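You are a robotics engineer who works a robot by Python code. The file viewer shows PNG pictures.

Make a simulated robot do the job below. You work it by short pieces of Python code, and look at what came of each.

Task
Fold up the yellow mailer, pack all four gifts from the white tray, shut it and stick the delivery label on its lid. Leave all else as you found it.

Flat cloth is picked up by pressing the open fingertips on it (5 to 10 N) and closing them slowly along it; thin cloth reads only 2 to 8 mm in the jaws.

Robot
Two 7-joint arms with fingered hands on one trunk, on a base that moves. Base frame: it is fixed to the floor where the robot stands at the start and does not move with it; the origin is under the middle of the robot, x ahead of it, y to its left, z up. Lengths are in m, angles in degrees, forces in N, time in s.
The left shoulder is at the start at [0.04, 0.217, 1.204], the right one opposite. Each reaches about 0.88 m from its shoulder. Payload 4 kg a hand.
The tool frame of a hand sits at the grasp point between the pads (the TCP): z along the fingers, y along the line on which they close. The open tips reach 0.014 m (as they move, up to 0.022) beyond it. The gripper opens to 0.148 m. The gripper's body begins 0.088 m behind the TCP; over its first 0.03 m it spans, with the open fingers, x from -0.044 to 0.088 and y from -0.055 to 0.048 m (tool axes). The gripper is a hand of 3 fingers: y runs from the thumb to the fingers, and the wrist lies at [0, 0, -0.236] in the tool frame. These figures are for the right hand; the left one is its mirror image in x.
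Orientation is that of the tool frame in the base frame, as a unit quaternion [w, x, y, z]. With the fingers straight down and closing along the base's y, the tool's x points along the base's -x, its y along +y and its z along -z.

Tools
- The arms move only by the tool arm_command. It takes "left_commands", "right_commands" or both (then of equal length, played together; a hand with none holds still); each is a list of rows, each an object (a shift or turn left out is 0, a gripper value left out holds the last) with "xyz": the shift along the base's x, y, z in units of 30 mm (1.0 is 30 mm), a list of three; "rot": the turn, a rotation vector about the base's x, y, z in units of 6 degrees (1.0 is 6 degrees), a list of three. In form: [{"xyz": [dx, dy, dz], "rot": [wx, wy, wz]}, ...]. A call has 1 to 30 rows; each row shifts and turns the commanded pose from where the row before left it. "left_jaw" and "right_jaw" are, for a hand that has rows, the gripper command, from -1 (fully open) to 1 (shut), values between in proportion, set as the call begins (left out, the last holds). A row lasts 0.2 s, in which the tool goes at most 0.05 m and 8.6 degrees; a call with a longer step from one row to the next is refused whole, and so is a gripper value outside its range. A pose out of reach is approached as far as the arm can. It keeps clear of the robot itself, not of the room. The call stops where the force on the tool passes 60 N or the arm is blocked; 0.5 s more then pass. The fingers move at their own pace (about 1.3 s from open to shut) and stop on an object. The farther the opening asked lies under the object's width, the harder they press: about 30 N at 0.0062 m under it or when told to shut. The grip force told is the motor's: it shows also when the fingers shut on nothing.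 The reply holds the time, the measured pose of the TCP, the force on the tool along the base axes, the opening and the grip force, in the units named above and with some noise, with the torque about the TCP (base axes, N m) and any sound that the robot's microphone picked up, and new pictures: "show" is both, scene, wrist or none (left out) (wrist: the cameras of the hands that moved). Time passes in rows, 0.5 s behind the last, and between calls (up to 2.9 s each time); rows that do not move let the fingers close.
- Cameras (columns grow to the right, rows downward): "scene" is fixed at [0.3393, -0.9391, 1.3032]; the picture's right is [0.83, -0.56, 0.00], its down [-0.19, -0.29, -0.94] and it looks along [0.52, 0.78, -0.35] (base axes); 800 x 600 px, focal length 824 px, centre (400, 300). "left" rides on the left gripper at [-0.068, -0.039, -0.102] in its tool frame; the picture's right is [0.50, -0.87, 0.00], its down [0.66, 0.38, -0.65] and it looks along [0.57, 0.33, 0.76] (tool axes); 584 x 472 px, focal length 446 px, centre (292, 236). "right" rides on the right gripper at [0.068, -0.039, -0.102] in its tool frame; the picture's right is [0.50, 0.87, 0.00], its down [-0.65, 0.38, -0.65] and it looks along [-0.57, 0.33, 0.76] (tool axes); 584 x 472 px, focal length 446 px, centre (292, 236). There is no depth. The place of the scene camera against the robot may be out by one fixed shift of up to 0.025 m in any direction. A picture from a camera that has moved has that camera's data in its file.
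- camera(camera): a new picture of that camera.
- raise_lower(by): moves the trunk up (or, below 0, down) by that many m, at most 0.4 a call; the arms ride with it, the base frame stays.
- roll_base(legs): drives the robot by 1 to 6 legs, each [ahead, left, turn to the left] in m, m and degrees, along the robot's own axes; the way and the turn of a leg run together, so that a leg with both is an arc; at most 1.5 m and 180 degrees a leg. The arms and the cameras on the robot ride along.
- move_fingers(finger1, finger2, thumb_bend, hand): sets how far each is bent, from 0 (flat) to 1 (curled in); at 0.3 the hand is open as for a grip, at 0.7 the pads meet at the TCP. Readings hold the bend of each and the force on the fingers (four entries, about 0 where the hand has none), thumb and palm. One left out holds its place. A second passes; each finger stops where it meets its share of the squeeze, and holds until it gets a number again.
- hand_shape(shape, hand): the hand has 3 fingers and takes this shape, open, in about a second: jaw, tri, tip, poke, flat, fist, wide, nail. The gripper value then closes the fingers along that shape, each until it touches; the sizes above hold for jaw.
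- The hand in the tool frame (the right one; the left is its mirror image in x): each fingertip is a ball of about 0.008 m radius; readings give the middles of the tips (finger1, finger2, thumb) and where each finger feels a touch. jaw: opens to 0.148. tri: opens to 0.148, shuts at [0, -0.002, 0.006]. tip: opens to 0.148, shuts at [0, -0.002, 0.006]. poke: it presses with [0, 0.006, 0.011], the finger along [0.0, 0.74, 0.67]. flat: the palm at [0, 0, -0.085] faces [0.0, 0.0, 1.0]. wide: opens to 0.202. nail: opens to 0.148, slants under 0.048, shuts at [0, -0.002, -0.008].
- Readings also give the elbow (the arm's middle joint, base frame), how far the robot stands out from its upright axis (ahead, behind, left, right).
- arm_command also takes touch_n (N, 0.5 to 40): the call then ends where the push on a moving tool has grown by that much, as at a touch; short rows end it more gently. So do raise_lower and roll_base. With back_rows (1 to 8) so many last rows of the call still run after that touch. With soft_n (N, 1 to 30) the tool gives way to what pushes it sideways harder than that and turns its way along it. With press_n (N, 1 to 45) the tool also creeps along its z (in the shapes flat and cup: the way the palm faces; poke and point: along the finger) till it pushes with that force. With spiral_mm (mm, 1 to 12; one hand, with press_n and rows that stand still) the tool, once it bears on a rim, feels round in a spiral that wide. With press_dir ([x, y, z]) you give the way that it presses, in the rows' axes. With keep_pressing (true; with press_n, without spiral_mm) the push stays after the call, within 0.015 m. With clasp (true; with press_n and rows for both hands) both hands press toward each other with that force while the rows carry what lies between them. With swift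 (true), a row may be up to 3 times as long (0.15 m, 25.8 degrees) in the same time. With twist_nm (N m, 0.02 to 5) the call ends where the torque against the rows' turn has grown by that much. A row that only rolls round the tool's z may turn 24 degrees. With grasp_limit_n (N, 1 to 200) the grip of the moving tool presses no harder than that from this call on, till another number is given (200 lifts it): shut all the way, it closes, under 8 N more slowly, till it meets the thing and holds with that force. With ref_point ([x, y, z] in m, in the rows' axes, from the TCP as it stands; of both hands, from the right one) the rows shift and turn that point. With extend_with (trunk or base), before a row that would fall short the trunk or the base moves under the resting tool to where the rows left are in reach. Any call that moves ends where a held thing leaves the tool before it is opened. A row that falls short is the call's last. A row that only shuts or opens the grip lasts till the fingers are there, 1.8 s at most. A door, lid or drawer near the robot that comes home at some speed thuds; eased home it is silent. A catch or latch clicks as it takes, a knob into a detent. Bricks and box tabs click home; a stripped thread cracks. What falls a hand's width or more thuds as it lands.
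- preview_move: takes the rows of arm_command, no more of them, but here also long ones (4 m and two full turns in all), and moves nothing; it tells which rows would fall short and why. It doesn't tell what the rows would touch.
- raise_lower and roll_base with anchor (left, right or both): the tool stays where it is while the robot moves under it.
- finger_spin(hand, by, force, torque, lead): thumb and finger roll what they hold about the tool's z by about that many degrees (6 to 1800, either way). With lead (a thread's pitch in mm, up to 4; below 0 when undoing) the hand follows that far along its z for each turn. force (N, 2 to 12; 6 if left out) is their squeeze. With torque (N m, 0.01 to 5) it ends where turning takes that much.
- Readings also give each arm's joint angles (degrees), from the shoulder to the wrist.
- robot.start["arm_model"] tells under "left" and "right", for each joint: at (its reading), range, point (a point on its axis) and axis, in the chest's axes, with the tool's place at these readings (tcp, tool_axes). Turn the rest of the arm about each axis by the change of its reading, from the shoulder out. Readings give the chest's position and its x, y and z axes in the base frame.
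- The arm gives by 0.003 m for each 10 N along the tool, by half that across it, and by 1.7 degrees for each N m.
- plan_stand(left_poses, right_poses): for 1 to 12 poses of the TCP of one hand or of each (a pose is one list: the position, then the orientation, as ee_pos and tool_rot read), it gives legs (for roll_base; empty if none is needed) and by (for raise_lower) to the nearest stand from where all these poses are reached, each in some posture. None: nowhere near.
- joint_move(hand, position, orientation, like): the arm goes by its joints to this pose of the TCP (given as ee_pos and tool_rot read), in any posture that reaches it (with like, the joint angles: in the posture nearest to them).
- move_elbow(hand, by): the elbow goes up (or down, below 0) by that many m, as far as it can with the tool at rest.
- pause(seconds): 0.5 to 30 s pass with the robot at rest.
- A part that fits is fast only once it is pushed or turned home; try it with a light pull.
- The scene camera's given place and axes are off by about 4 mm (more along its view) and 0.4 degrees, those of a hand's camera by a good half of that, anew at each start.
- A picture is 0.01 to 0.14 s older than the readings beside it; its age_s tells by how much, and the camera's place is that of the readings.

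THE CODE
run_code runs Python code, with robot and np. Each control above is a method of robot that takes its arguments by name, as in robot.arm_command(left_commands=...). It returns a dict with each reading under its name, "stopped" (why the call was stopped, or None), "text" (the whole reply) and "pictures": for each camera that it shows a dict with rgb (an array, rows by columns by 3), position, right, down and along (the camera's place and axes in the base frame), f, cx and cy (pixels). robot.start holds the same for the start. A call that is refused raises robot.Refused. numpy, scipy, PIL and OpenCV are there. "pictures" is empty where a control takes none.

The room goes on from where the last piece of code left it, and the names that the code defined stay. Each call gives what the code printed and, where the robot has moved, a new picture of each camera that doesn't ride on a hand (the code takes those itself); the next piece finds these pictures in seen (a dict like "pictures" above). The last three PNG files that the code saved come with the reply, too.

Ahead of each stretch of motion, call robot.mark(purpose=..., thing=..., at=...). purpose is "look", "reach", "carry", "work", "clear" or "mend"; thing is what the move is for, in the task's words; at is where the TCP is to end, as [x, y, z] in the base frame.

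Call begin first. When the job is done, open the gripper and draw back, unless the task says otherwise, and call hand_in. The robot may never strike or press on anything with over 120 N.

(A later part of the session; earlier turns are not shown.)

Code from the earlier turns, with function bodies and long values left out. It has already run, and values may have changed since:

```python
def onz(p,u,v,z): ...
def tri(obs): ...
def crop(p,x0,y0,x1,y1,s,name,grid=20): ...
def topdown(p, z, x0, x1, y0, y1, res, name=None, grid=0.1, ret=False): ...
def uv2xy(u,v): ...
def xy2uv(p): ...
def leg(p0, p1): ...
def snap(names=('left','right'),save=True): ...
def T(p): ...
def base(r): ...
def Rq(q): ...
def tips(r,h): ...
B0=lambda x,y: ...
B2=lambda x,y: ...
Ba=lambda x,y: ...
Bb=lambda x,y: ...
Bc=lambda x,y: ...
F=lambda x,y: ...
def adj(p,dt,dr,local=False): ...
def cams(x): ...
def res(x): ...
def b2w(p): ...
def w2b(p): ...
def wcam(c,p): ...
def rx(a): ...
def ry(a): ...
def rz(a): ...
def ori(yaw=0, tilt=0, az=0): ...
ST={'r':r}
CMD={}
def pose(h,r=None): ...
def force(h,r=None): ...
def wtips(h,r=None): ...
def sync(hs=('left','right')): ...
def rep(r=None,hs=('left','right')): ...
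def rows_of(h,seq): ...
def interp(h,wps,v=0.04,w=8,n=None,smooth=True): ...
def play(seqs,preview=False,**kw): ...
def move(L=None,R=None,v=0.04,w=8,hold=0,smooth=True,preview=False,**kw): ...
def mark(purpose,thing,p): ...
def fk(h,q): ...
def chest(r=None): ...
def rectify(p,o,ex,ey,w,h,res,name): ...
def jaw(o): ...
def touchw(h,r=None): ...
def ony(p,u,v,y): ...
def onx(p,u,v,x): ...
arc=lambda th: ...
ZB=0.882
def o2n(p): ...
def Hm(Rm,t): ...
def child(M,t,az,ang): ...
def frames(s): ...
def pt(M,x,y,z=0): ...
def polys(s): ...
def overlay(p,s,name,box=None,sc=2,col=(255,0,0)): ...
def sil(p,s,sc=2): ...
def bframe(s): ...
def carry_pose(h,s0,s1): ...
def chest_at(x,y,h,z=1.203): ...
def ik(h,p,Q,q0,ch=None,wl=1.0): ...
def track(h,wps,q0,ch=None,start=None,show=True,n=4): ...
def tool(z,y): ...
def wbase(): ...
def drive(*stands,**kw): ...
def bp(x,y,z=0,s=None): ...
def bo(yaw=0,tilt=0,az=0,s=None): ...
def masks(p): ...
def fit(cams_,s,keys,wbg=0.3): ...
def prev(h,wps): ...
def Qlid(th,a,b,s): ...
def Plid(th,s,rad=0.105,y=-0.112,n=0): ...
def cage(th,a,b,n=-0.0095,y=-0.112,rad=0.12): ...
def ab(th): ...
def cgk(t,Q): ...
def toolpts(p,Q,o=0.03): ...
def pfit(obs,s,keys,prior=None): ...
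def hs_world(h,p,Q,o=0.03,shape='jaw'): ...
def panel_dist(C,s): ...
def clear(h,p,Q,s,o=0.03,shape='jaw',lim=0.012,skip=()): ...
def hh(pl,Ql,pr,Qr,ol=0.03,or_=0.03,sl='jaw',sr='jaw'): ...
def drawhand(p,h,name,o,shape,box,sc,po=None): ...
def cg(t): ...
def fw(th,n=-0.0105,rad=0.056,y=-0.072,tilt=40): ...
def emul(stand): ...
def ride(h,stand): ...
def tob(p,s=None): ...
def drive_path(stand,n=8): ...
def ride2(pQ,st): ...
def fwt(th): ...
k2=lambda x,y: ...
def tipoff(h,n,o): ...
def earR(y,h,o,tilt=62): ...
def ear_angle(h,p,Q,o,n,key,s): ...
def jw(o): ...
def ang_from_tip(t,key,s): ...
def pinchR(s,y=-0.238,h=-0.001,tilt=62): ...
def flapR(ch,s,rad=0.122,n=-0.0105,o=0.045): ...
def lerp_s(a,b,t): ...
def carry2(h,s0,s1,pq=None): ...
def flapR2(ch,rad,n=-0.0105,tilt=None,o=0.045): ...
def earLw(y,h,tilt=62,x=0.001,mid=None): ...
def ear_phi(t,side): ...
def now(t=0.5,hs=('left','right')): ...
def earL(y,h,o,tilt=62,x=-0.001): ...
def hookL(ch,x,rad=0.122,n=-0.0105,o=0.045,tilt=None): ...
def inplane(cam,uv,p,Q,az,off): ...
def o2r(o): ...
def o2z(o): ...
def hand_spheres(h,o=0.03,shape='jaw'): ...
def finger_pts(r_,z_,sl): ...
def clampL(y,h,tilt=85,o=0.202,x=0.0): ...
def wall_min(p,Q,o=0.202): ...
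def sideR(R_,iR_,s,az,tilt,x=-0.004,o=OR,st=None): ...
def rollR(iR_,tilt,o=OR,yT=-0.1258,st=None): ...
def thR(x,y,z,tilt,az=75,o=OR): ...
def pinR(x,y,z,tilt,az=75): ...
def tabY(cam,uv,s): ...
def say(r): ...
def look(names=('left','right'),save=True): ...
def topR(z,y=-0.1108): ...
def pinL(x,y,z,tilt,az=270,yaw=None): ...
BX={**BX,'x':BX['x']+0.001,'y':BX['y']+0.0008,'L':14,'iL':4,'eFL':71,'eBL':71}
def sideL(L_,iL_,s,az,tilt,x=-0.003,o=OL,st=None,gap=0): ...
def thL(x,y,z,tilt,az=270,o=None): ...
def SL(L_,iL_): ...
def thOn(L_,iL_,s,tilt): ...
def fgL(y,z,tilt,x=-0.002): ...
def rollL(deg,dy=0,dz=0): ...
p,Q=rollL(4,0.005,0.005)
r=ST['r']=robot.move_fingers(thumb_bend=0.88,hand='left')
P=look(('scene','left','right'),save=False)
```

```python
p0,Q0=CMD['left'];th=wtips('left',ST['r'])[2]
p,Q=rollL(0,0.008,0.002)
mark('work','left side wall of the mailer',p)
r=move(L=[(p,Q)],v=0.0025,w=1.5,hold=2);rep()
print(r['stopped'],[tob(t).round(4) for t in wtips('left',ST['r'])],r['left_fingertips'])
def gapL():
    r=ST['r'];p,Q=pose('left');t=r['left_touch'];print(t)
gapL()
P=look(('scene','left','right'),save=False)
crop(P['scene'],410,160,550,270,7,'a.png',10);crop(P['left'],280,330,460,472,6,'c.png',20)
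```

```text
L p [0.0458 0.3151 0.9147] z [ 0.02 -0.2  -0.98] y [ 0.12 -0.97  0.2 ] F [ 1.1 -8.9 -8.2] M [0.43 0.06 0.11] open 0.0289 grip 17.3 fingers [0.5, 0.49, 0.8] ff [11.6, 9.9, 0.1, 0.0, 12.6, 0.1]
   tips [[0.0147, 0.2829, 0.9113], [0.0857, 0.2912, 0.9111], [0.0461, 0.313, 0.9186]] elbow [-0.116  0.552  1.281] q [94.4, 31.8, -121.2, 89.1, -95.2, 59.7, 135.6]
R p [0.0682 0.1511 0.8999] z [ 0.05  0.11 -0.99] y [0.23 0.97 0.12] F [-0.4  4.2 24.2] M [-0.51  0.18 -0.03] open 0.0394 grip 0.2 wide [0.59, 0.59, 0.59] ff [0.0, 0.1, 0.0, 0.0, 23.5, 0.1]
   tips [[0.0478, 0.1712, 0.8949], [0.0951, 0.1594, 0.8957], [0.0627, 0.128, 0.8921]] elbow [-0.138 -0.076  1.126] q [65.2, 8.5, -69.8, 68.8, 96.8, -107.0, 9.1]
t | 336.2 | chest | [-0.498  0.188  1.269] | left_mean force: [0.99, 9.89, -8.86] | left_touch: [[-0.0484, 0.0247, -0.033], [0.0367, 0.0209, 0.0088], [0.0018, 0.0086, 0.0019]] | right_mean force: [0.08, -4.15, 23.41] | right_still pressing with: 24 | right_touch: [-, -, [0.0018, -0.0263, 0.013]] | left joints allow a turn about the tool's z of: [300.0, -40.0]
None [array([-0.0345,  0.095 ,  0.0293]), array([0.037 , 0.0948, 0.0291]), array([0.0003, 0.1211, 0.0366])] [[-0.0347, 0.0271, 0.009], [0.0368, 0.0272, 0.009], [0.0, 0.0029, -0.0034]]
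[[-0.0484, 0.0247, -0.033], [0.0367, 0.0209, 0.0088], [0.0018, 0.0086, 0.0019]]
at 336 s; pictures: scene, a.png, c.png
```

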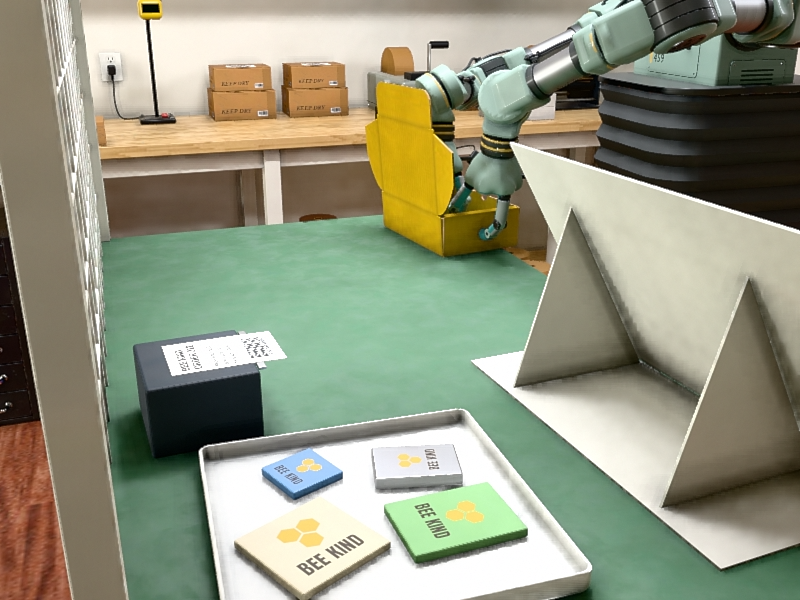

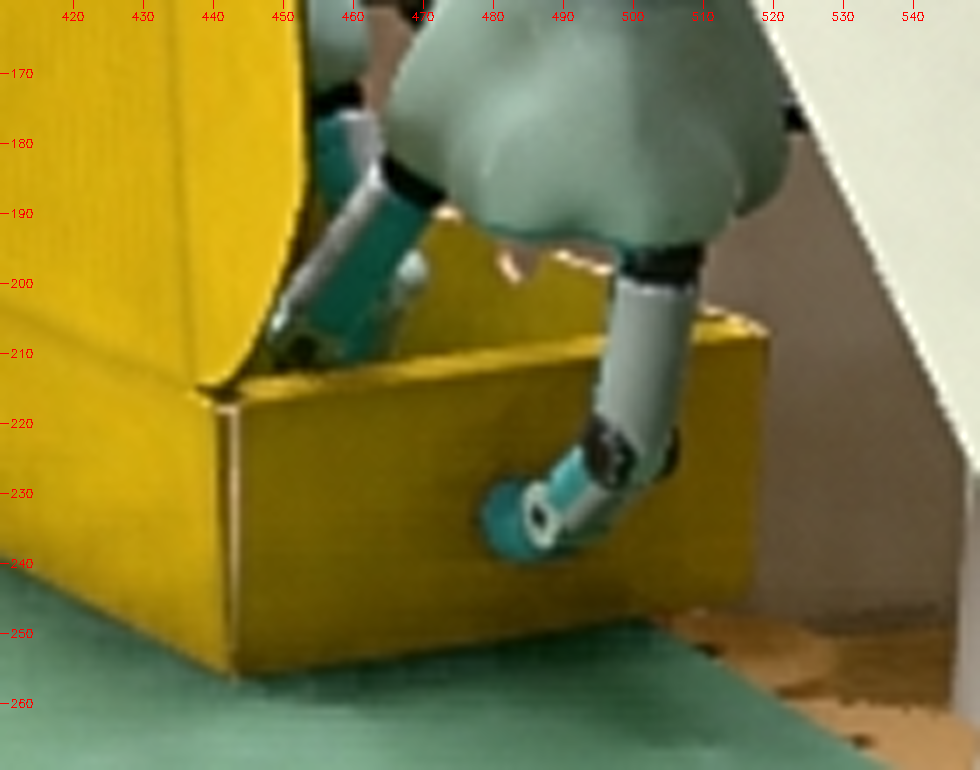

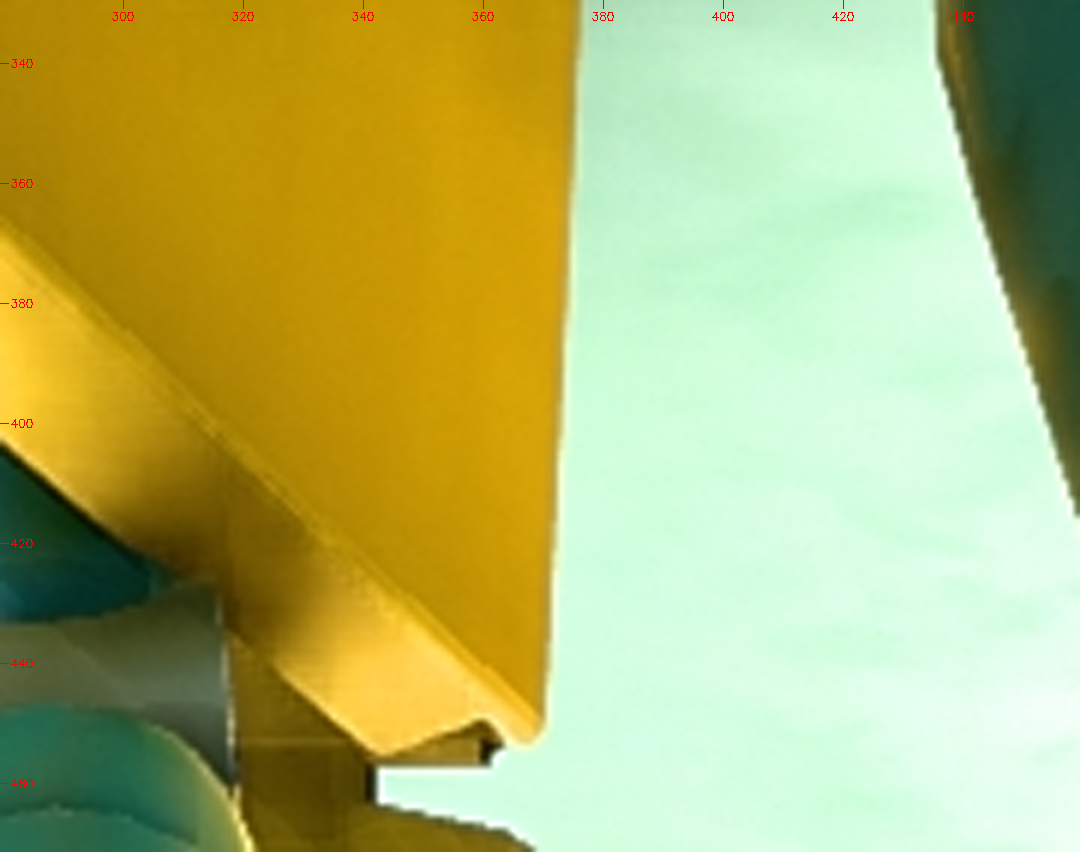

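```python
Qp=bo(180,0,270);pp=bp(0.0,0.1035,0.0215)
print(clear('left',pp,Qp,SL(90,173),0.075),'|',hh(pp,Qp,*pose('right'),0.075,0.04))
print(clear('left',pp,Qp,SL(90,173),0.012),'|',hh(pp,Qp,*pose('right'),0.012,0.04))
mark('work','left side wall of the mailer',pp)
p0,Q0=CMD['left']
r=move(L=[(bp(0,0.110,0.033),bo(180,7,270)),(pp,Qp)],v=0.008,w=4,left_jaw=jw(0.078),grasp_limit_n=36);rep()
print(r['stopped'],[tob(t).round(4) for t in wtips('left',ST['r'])])
P=look(('scene','left','right'),save=False)
overlay(P['left'],SL(90,173),'c.png',None,2)
for uv in [(20,2),(38,81),(56,155)]: print(uv,tob(onz(P['right'],*uv,ZB)).round(4))
crop(P['right'],0,0,300,330,2,'a.png',20)
```

```text
base-f1tip:7 base-f2tip:7 base-f10:10 base-f20:10 iL-f1tip:11 iL-f2tip:11 | f12-f12:60
L-thtip:-7 L-th0:-4 iL-f2tip:-4 iL-f1tip:-4 iL-f10:-3 iL-f20:-3 eFL-thtip:-2 eBL-thtip:-2 eFL-th0:0 eBL-th0:0 iL-f21:5 iL-f11:5 iL-thtip:7 base-f1tip:7 base-f2tip:7 base-thtip:8 eBL-f2tip:8 eFL-f1tip:8 L-th1:9 eBL-f20:10 eFL-f10:10 base-f10:10 base-f20:10 iL-th0:10 base-th0:11 L-f1tip:11 L-f2tip:11 | wrist-wrist:61
L p [0.0476 0.2926 0.9013] z [ 0.01  0.01 -1.  ] y [ 0.12 -0.99 -0.01] F [-0.3  0.2  0.3] M [-0.02 -0.    0.  ] open 0.0843 grip 0.2 wide [0.47, 0.45, 0.48] ff [0.0, 0.0, 0.0, 0.0, 0.1, 0.1]
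   tips [[0.0074, 0.2626, 0.8953], [0.0977, 0.2704, 0.8959], [0.0421, 0.3393, 0.8965]] elbow [-0.096  0.486  1.288] q [95.6, 20.2, -125.8, 83.7, -98.8, 67.4, 140.8]
R p [0.0693 0.1525 0.9001] z [ 0.05  0.11 -0.99] y [0.23 0.97 0.12] F [ 1.9  4.5 23.1] M [-0.47  0.11  0.04] open 0.0404 grip 0.0 wide [0.59, 0.59, 0.59] ff [0.1, 0.0, 0.0, 0.0, 22.5, 0.1]
   tips [[0.0489, 0.1726, 0.8951], [0.0962, 0.1608, 0.8958], [0.0635, 0.1282, 0.8923]] elbow [-0.141 -0.074  1.124] q [65.2, 8.4, -69.7, 68.7, 96.7, -106.9, 8.8]
t | 337.9 | chest | [-0.499  0.189  1.269] | right_still pressing with: 24 | right_touch: [-, -, [0.0019, -0.0282, 0.0127]] | left joints allow a turn about the tool's z of: [310.0, -30.0]
None [array([-0.0441,  0.0757,  0.0133]), array([0.0465, 0.0726, 0.0139]), array([-0.0004,  0.1477,  0.0145])]
(20, 2) [-0.0356 -0.1096  0.    ]
(38, 81) [-0.0167 -0.1098  0.    ]
(56, 155) [ 0.0062 -0.1096  0.    ]
at 338 s; pictures: scene, c.png, a.png
```

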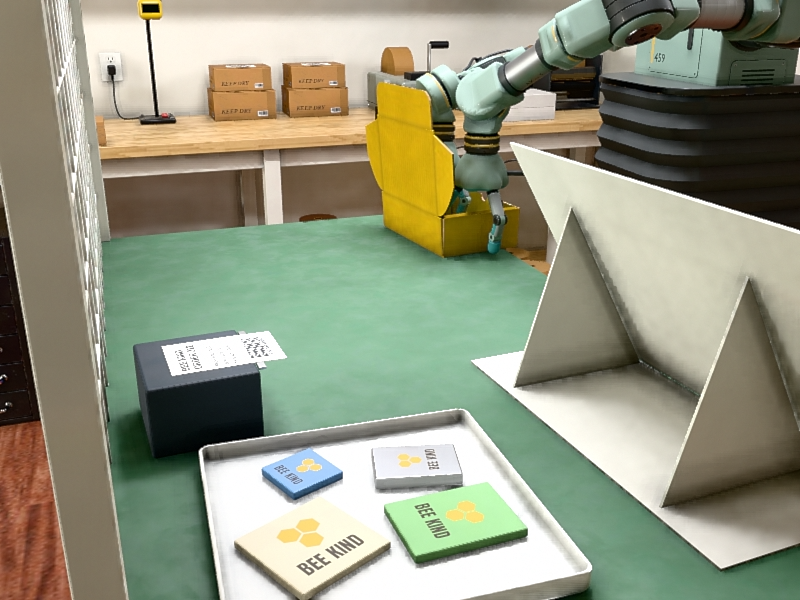

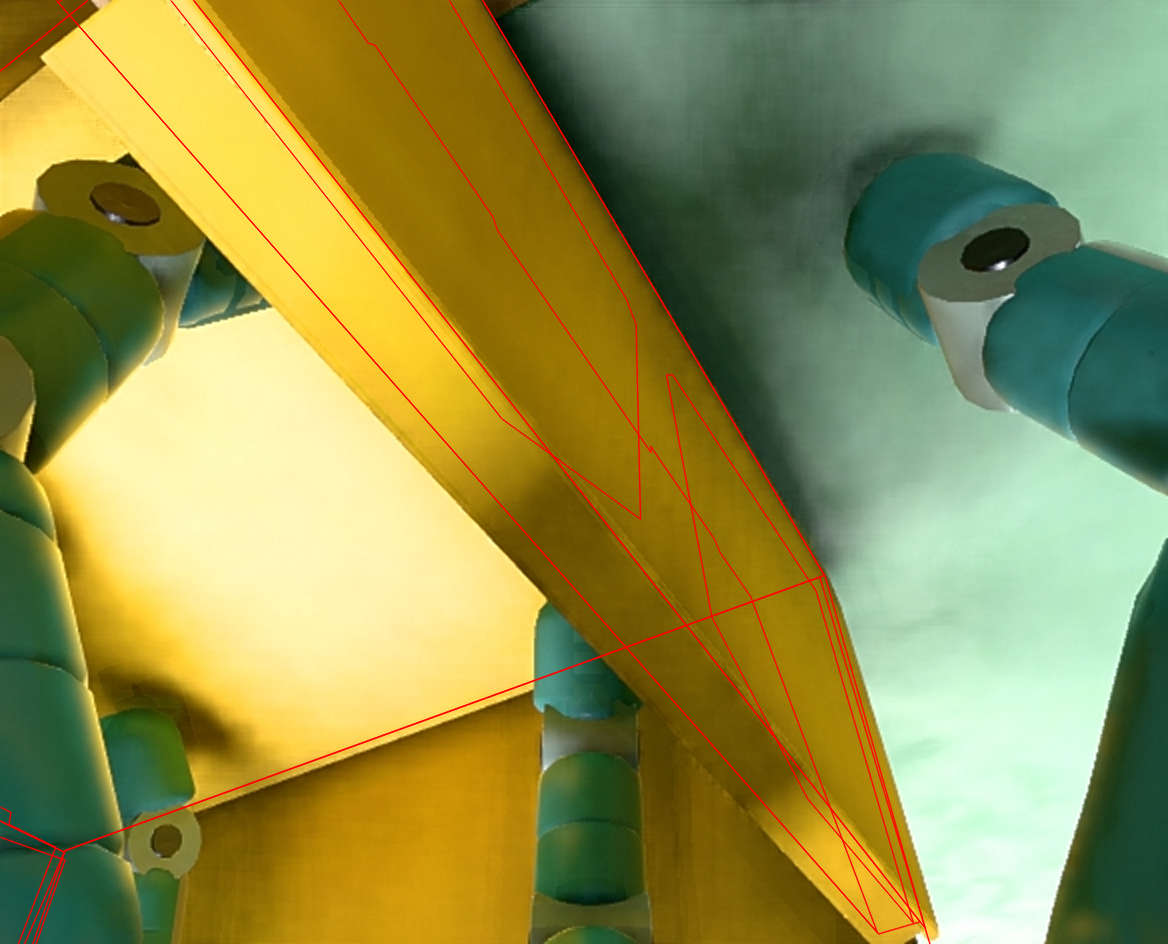

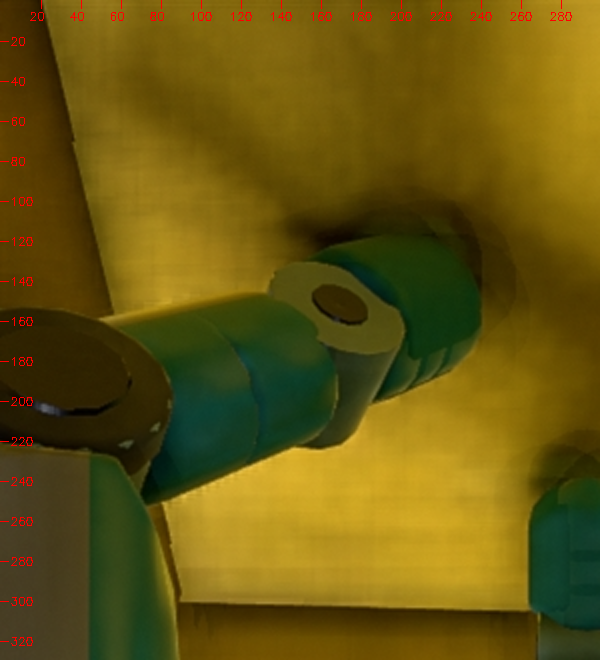

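```python
sync(('left',))
pp=bp(0.0,0.1045,0.021)
mark('work','left side wall of the mailer',pp)
r=play({'left':[(pp,Qp)]*10},left_jaw=1,grasp_limit_n=36);rep()
print(r['stopped'],[tob(t).round(4) for t in wtips('left',ST['r'])],r['left_fingertips'])
```

```text
L p [0.0482 0.2946 0.9036] z [-0.01 -0.   -1.  ] y [ 0.12 -0.99  0.  ] F [-0.8 -3.6  1.3] M [-0.05  0.02  0.04] open 0.0199 grip 0.2 wide [0.65, 0.62, 0.64] ff [3.3, 0.1, 0.1, 0.0, 0.5, 0.1]
   tips [[0.0367, 0.2832, 0.8954], [0.0698, 0.286, 0.8975], [0.0459, 0.313, 0.898]] elbow [-0.093  0.488  1.286] q [95.6, 20.7, -125.5, 83.2, -97.8, 67.7, 139.2]
R p [0.0692 0.1521 0.8988] z [ 0.05  0.11 -0.99] y [0.23 0.97 0.12] F [ 1.4  4.1 23.8] M [-0.52  0.13  0.02] open 0.0405 grip 0.0 wide [0.59, 0.59, 0.59] ff [0.0, 0.1, 0.1, 0.1, 23.8, 0.0]
   tips [[0.0488, 0.1721, 0.8937], [0.0961, 0.1604, 0.8946], [0.0636, 0.1273, 0.8922]] elbow [-0.141 -0.074  1.124] q [65.1, 8.4, -69.7, 68.6, 96.6, -106.9, 8.7]
t | 340.6 | chest | [-0.499  0.188  1.27 ] | left_mean force: [0.41, 0.73, 0.24] | left_touch: [[-0.0137, 0.004, 0.009], -, [-0.0003, -0.0118, 0.0062]] | right_mean force: [-1.96, -3.54, 22.85] | right_still pressing with: 24 | right_touch: [-, -, [0.002, -0.0268, 0.0133]] | left joints allow a turn about the tool's z of: [310.0, -30.0]
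None [array([-0.0125,  0.0927,  0.0134]), array([0.0207, 0.0915, 0.0155]), array([0.0002, 0.1211, 0.016 ])] [[-0.0127, 0.0099, 0.0083], [0.0205, 0.0111, 0.006], [0.0, -0.0185, 0.0056]]
at 341 s; pictures: scene
```

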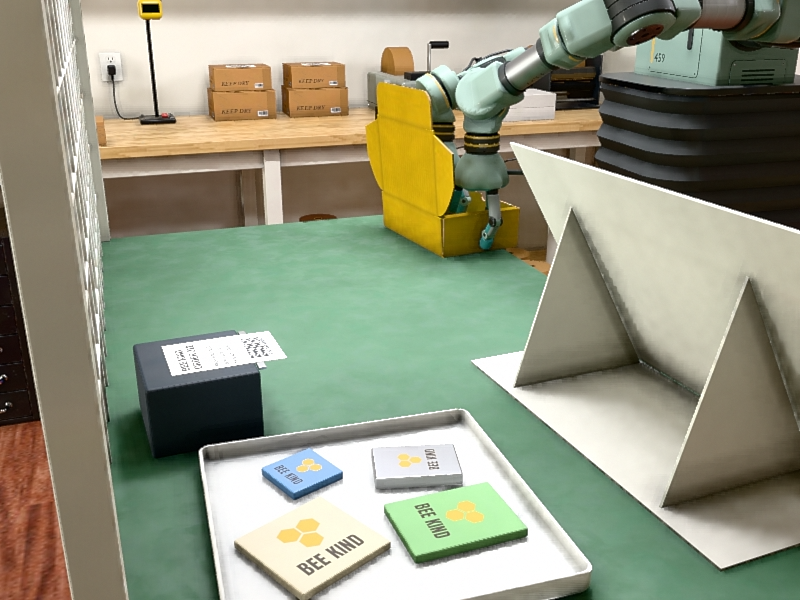

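```python
now(1.5)
print([tob(t).round(4) for t in wtips('left',ST['r'])],ST['r']['left_fingertips'])
```

```text
L p [0.0463 0.2968 0.9023] z [-0.01 -0.   -1.  ] y [ 0.12 -0.99  0.  ] F [-1.2 -0.   0.6] M [-0.03 -0.04 -0.05] open 0.0164 grip 29.5 wide [0.73, 0.71, 0.65] ff [0.0, 0.0, 0.0, 0.0, 25.2, 0.1]
   tips [[0.0453, 0.2929, 0.8991], [0.0558, 0.2928, 0.9012], [0.044, 0.3107, 0.8982]] elbow [-0.092  0.487  1.288] q [95.4, 20.8, -125.6, 83.4, -98.0, 67.6, 139.4]
R p [0.0698 0.1517 0.8998] z [ 0.05  0.1  -0.99] y [0.23 0.97 0.11] F [ 1.5  3.8 24.2] M [-0.56  0.2   0.01] open 0.0387 grip 0.0 wide [0.59, 0.59, 0.6] ff [0.0, 0.1, 0.0, 0.1, 24.7, 0.0]
   tips [[0.0494, 0.1717, 0.8947], [0.0967, 0.1601, 0.8955], [0.064, 0.1274, 0.8925]] elbow [-0.141 -0.074  1.124] q [65.2, 8.4, -69.8, 68.6, 96.7, -107.0, 8.9]
t | 342.1 | chest | [-0.499  0.19   1.269] | left_mean force: [1.62, 0.99, 0.4] | left_touch: [-, -, [-0.0001, -0.0102, 0.0038]] | right_mean force: [-2.53, -3.34, 24.52] | right_still pressing with: 24 | right_touch: [-, -, [0.002, -0.0271, 0.0146]]
[array([-0.0028,  0.1012,  0.0171]), array([0.0076, 0.0999, 0.0192]), array([-0.002 ,  0.1191,  0.0162])] [[-0.0014, 0.0038, 0.0032], [0.009, 0.0051, 0.001], [-0.0006, -0.0141, 0.0041]]
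at 342 s; pictures: scene
```

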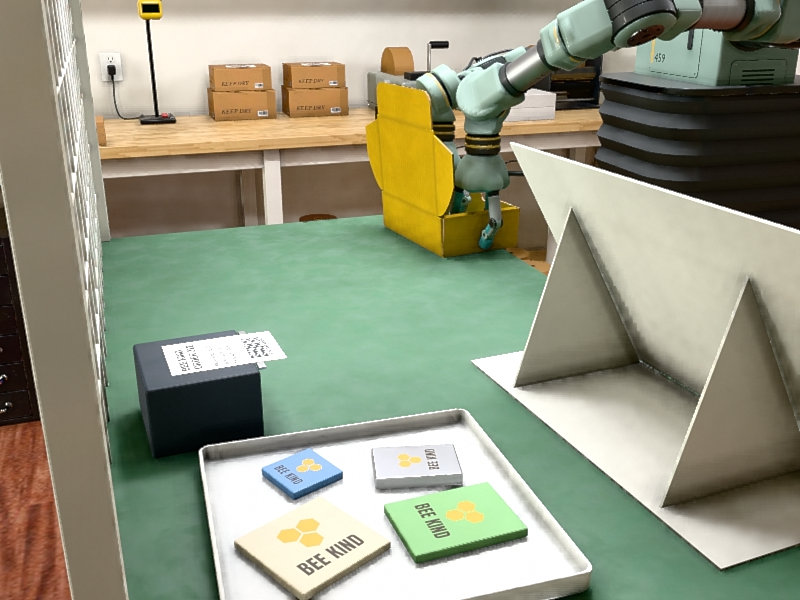

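```python
sync(('left',))
p0,Q0=CMD['left'];th=wtips('left',ST['r'])[2]
p,Q=rollL(-6,0,-0.001)
mark('work','left side wall of the mailer',p)
r=move(L=[(p,Q)],v=0.002,w=1.5,hold=4,press_n=18);rep()
print(r['stopped'],[tob(t).round(4) for t in wtips('left',ST['r'])],r['left_fingertips'])
P=look(('scene','left'),save=False)
crop(P['scene'],410,160,550,270,7,'a.png',10);crop(P['left'],0,0,584,472,2,'c.png',0)
```

```text
L p [0.0482 0.2959 0.9006] z [-0.01  0.1  -0.99] y [ 0.12 -0.99 -0.1 ] F [-6.4  2.4 18.8] M [-0.08 -0.   -0.02] open 0.0174 grip 29.8 wide [0.73, 0.71, 0.64] ff [0.0, 0.0, 0.1, 0.0, 32.0, 0.1]
   tips [[0.0472, 0.2923, 0.897], [0.0559, 0.2919, 0.8994], [0.0468, 0.3106, 0.898]] elbow [-0.09   0.459  1.287] q [95.6, 16.1, -127.9, 79.7, -98.6, 71.9, 139.1]
R p [0.0692 0.1523 0.8995] z [ 0.06  0.11 -0.99] y [0.23 0.97 0.12] F [ 2.7  4.5 24.3] M [-0.5   0.16  0.04] open 0.0408 grip 0.1 wide [0.59, 0.59, 0.59] ff [0.1, 0.1, 0.0, 0.0, 24.1, 0.0]
   tips [[0.0489, 0.1723, 0.8944], [0.0961, 0.1606, 0.8953], [0.0635, 0.1277, 0.8927]] elbow [-0.141 -0.076  1.126] q [65.1, 8.1, -69.6, 67.5, 96.3, -106.6, 7.9]
t | 344.1 | chest | [-0.502  0.189  1.269] | left_mean force: [5.02, -4.05, 18.29] | left_touch: [-, -, [0.0002, -0.011, 0.0026]] | right_mean force: [-3.62, -2.87, 23.94] | right_still pressing with: 24 | right_touch: [-, -, [0.0021, -0.0266, 0.0137]] | left joints allow a turn about the tool's z of: [310.0, -30.0]
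None [array([-0.001 ,  0.1005,  0.015 ]), array([0.0076, 0.099 , 0.0174]), array([0.0007, 0.1187, 0.016 ])] [[-0.0014, 0.0038, 0.0032], [0.0072, 0.005, 0.0007], [0.0004, -0.0144, 0.0041]]
at 344 s; pictures: scene, a.png, c.png
```

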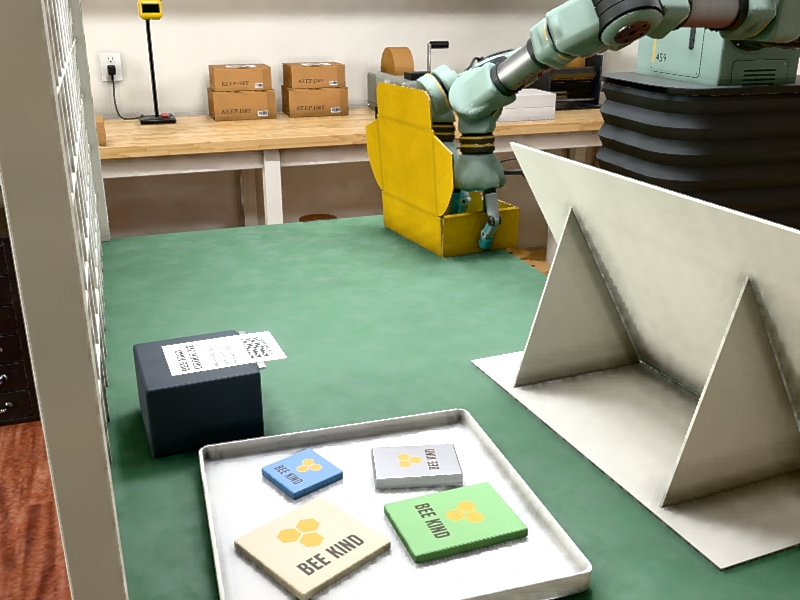

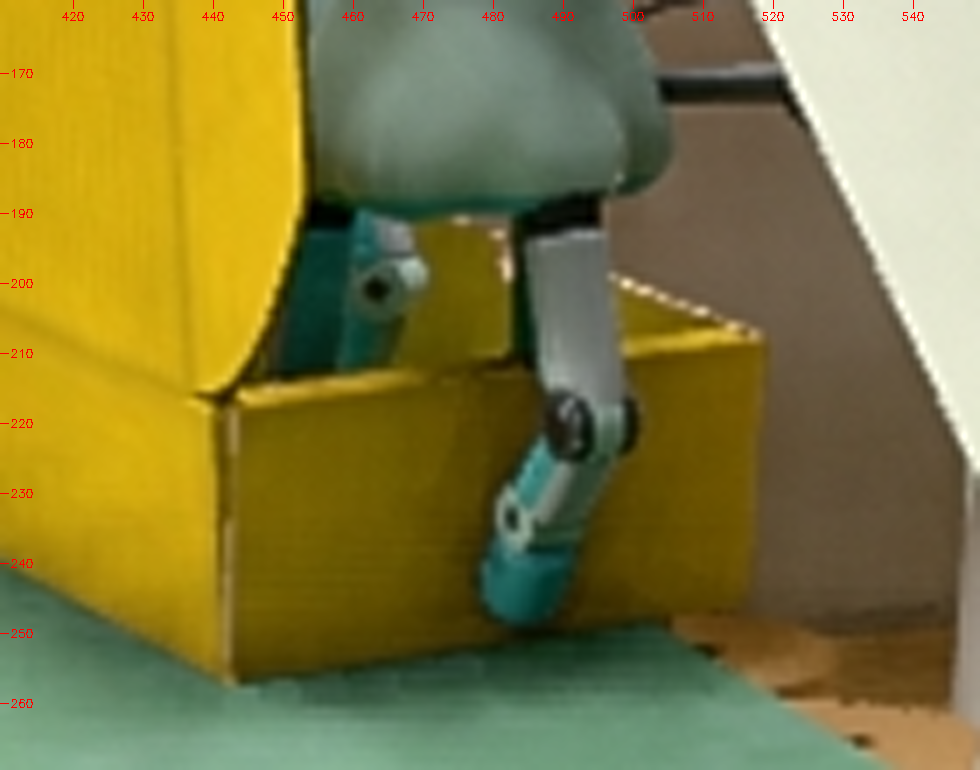

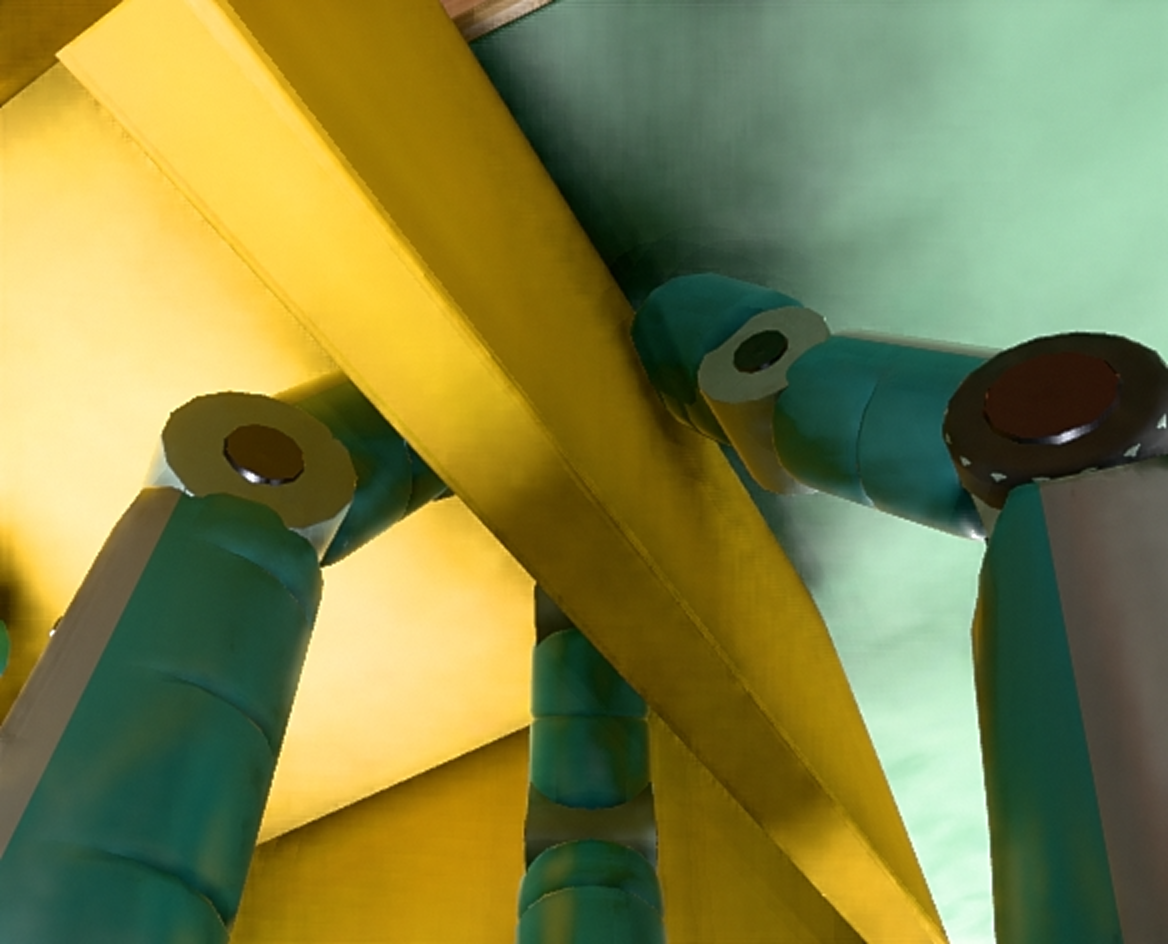

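```python
c=bp(0.001,-0.002,0);BX.update(x=round(c[0],4),y=round(c[1],4),iL=180)
Qv2=bo(180,0,270)
def topL(z,y=0.1103): return bp(0,y,z)-Qv2@(tipoff('left','f1',0.041)+tipoff('left','f2',0.041))/2,Qv2
sync(('left',));p0,Q0=CMD['left']
mark('work','left side wall of the mailer',topL(0.081)[0])
up=[(p0+[0,0,0.012],Q0),(bp(0,0.107,0.088),Qv2),topL(0.098)]
seq=[(p0,Q0)]+interp('left',up,v=0.02,w=4)
r=play({'left':seq},left_jaw=jw(0.041));rep(hs=('left',))
print([tob(t).round(4) for t in wtips('left',ST['r'])]);sync(('left',))
P=look(('left',),save=False);overlay(P['left'],BX,'c.png',None,2)
```

```text
L p [0.0479 0.3159 0.9751] z [-0.    0.01 -1.  ] y [ 0.11 -0.99 -0.01] F [ 0.5 -0.1  0.1] M [-0.02 -0.01  0.  ] open 0.041 grip 0.0 wide [0.59, 0.59, 0.59] ff [0.0, 0.1, 0.1, 0.1, 0.0, 0.0]
   tips [[0.0252, 0.2984, 0.9685], [0.0733, 0.3049, 0.9689], [0.0446, 0.3434, 0.9692]] elbow [-0.108  0.513  1.334] q [103.9, 24.7, -124.6, 88.5, -95.7, 74.0, 135.3]
t | 347.0 | chest | [-0.499  0.188  1.269] | right_still pressing with: 24 | right_touch: [-, -, [0.0017, -0.0281, 0.0125]] | left joints allow a turn about the tool's z of: [300.0, -40.0] | heard: click, click
[array([-0.0231,  0.1112,  0.0865]), array([0.0254, 0.1119, 0.0869]), array([0.0015, 0.1535, 0.0872])]
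at 347 s; pictures: scene, c.png
```

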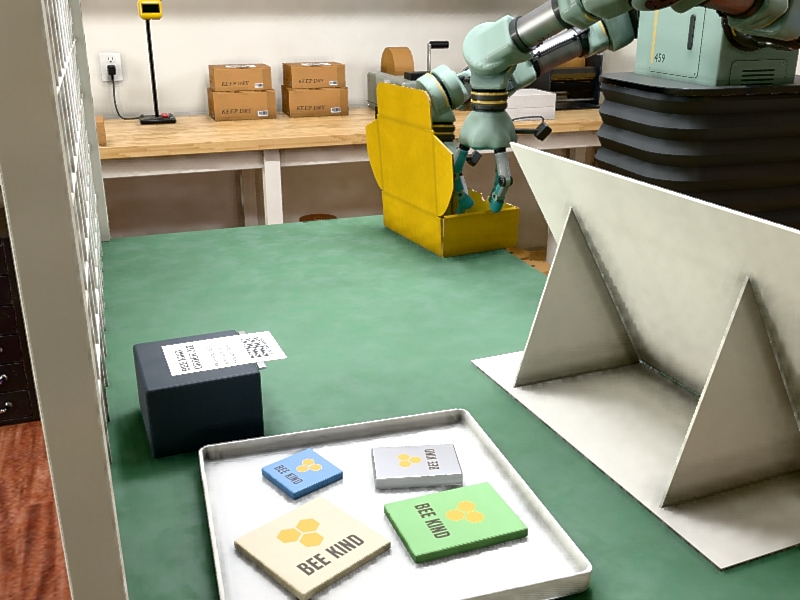

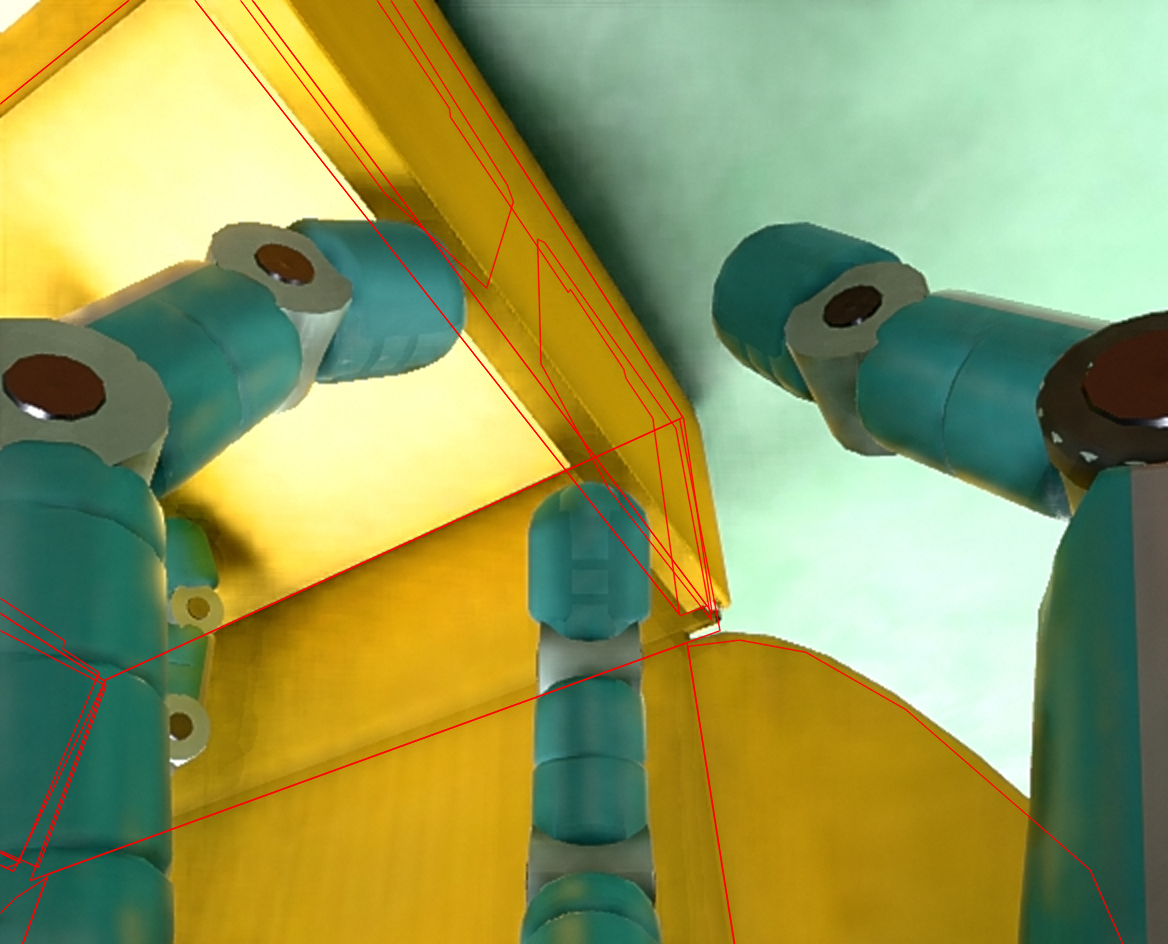

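```python
c=bp(0.0,0.001,0);BX.update(x=round(c[0],4),y=round(c[1],4),B=86)
mark('work','left side wall of the mailer',topL(0.079)[0])
seq=[topL(0.083,0.111),topL(0.080,0.111)]+[topL(0.080,0.111)]*4
r=play({'left':seq},press_n=16);rep()
print([tob(t).round(4) for t in wtips('left',ST['r'])])
P=look(('scene','left','right'),save=False);overlay(P['left'],BX,'c.png',None,2);overlay(P['scene'],BX,'b.png',(350,70,560,280),4)
crop(P['scene'],190,400,600,600,3,'a.png',20)
```

```text
L p [0.0463 0.3145 0.9653] z [ 0.   -0.01 -1.  ] y [ 0.12 -0.99  0.01] F [-1.3  2.4 18.5] M [-0.24  0.1  -0.01] open 0.0415 grip 0.1 wide [0.59, 0.59, 0.59] ff [11.3, 7.0, 0.1, 0.0, 0.1, 0.0]
   tips [[0.0239, 0.2973, 0.9601], [0.0719, 0.3047, 0.9592], [0.0428, 0.3419, 0.9588]] elbow [-0.107  0.518  1.328] q [102.3, 25.2, -124.2, 88.3, -96.4, 72.3, 136.4]
R p [0.0693 0.1516 0.8987] z [ 0.05  0.11 -0.99] y [0.23 0.97 0.12] F [ 2.8  2.9 24.9] M [-0.55  0.1   0.09] open 0.0389 grip 0.1 wide [0.59, 0.59, 0.6] ff [0.1, 0.0, 0.0, 0.0, 24.9, 0.0]
   tips [[0.0489, 0.1717, 0.8936], [0.0962, 0.1599, 0.8945], [0.0632, 0.1278, 0.8902]] elbow [-0.143 -0.074  1.125] q [65.1, 8.3, -69.7, 68.1, 96.4, -106.7, 8.2]
t | 348.9 | chest | [-0.502  0.188  1.269] | left_mean force: [1.04, -0.73, 17.64] | left_touch: [[-0.0229, 0.0131, 0.0145], [0.0233, 0.0141, 0.015], -] | right_mean force: [-3.73, -2.21, 23.67] | right_still pressing with: 24 | right_touch: [-, -, [0.0024, -0.0274, 0.0127]] | left joints allow a turn about the tool's z of: [300.0, -40.0]
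[array([-0.0246,  0.1093,  0.0781]), array([0.024 , 0.1108, 0.0772]), array([-0.0004,  0.1513,  0.0768])]
at 349 s; pictures: scene, c.png, b.png, a.png
```

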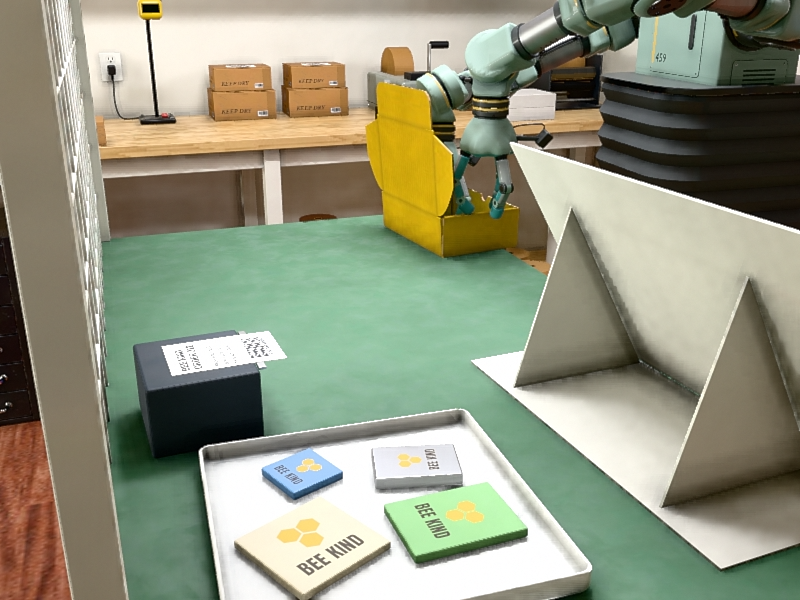

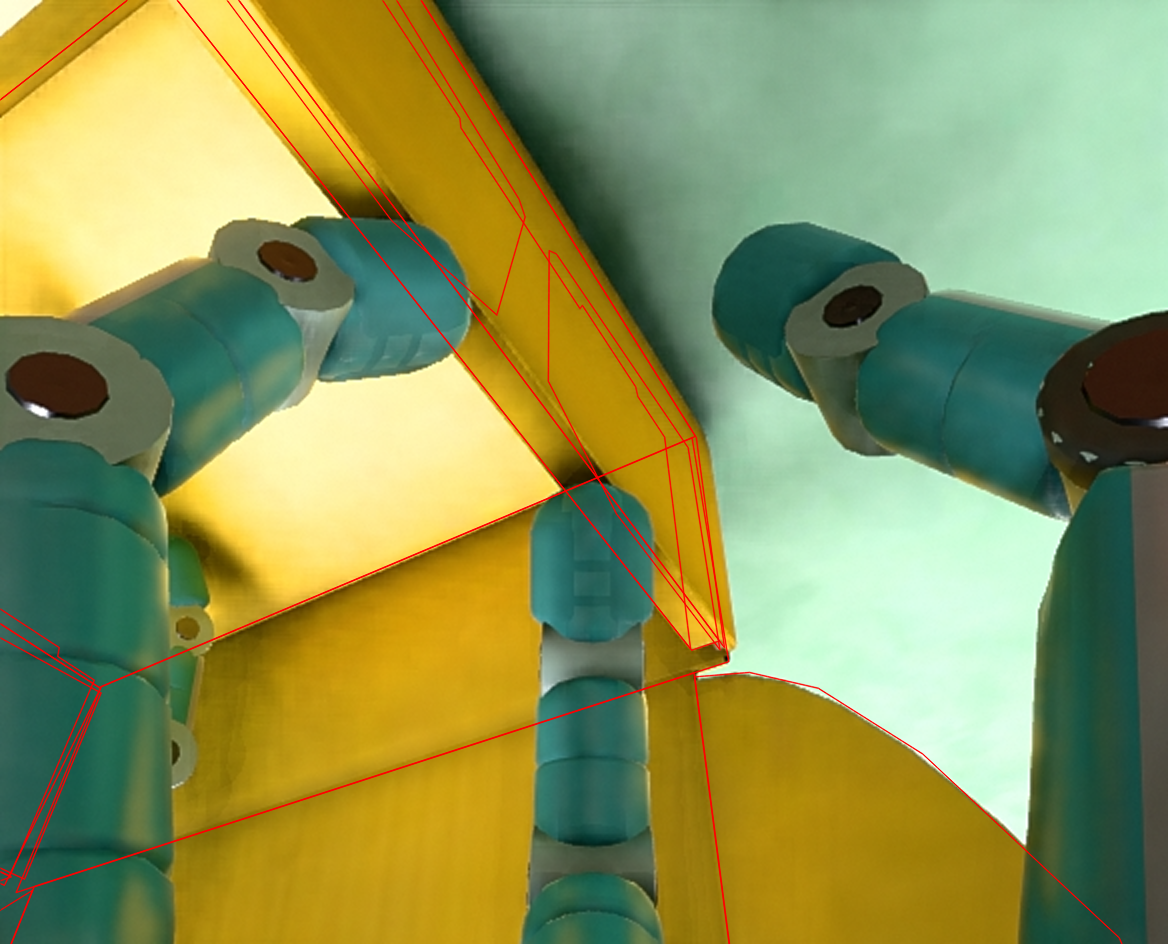

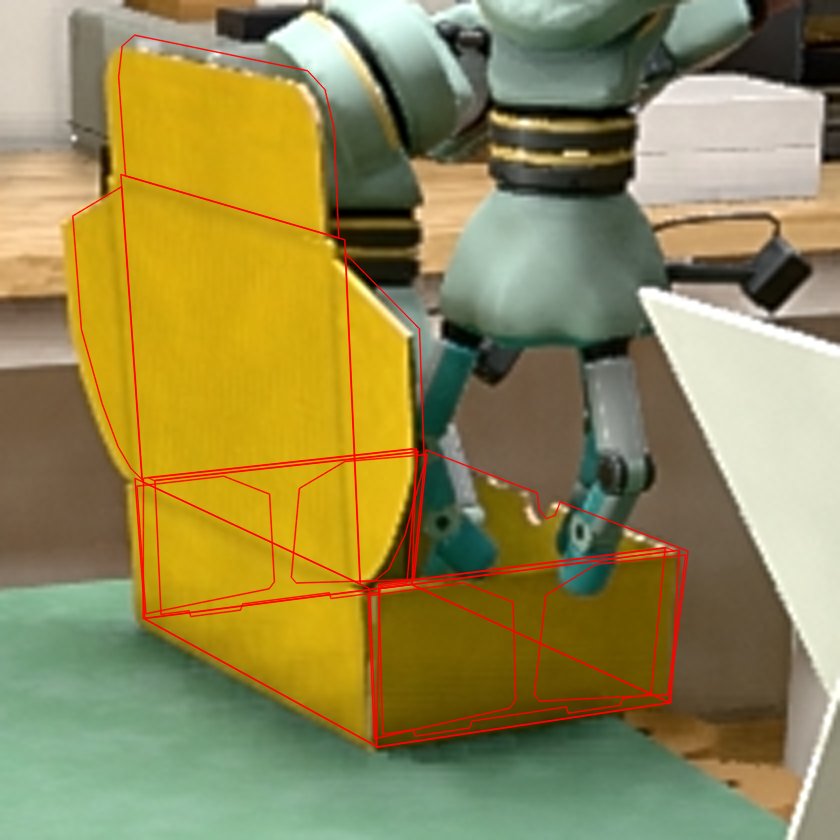

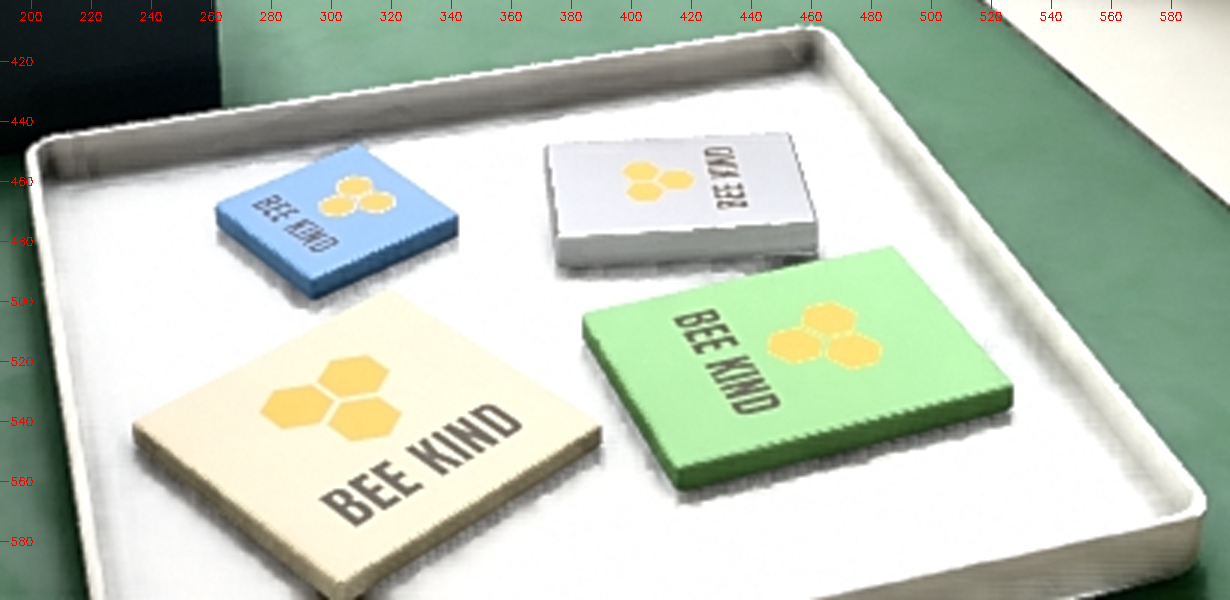

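```python
S_=P['scene'];print(S_['position'],ST['r']['text'].split('stands out')[1][:120])
print([l for l in ST['r']['text'].split('\n') if l.startswith(('trunk','chest','robot x'))])
ims=[look(('scene',),save=False)['scene'] for _ in range(6)]
avg=np.mean([i['rgb'].astype(float) for i in ims],0).clip(0,255).astype(np.uint8)
crop(avg,250,435,470,510,6,'a.png',10);crop(avg,225,475,400,600,7,'b.png',10);crop(avg,375,470,540,575,7,'c.png',10)
```

```text
[0.6366 1.5469 1.3002] : [0.637, 0.276, 0.431, 0.318]
chest position: [1.7649, 0.0997, 1.2692]
chest axes: [[-0.9546, 0.2978, -0.0007], [-0.297
['trunk travel left (down, up): [-0.44, 0.066]', 'robot x, y, heading: [1.762, 0.0994, 162.6]', 'chest position: [1.7649, 0.0997, 1.2692]', 'chest axes: [[-0.9546, 0.2978, -0.0007], [-0.2978, -0.9546, -0.001], [-0.0009, -0.0007, 1.0]]']
at 349 s; pictures: a.png, b.png, c.png
```

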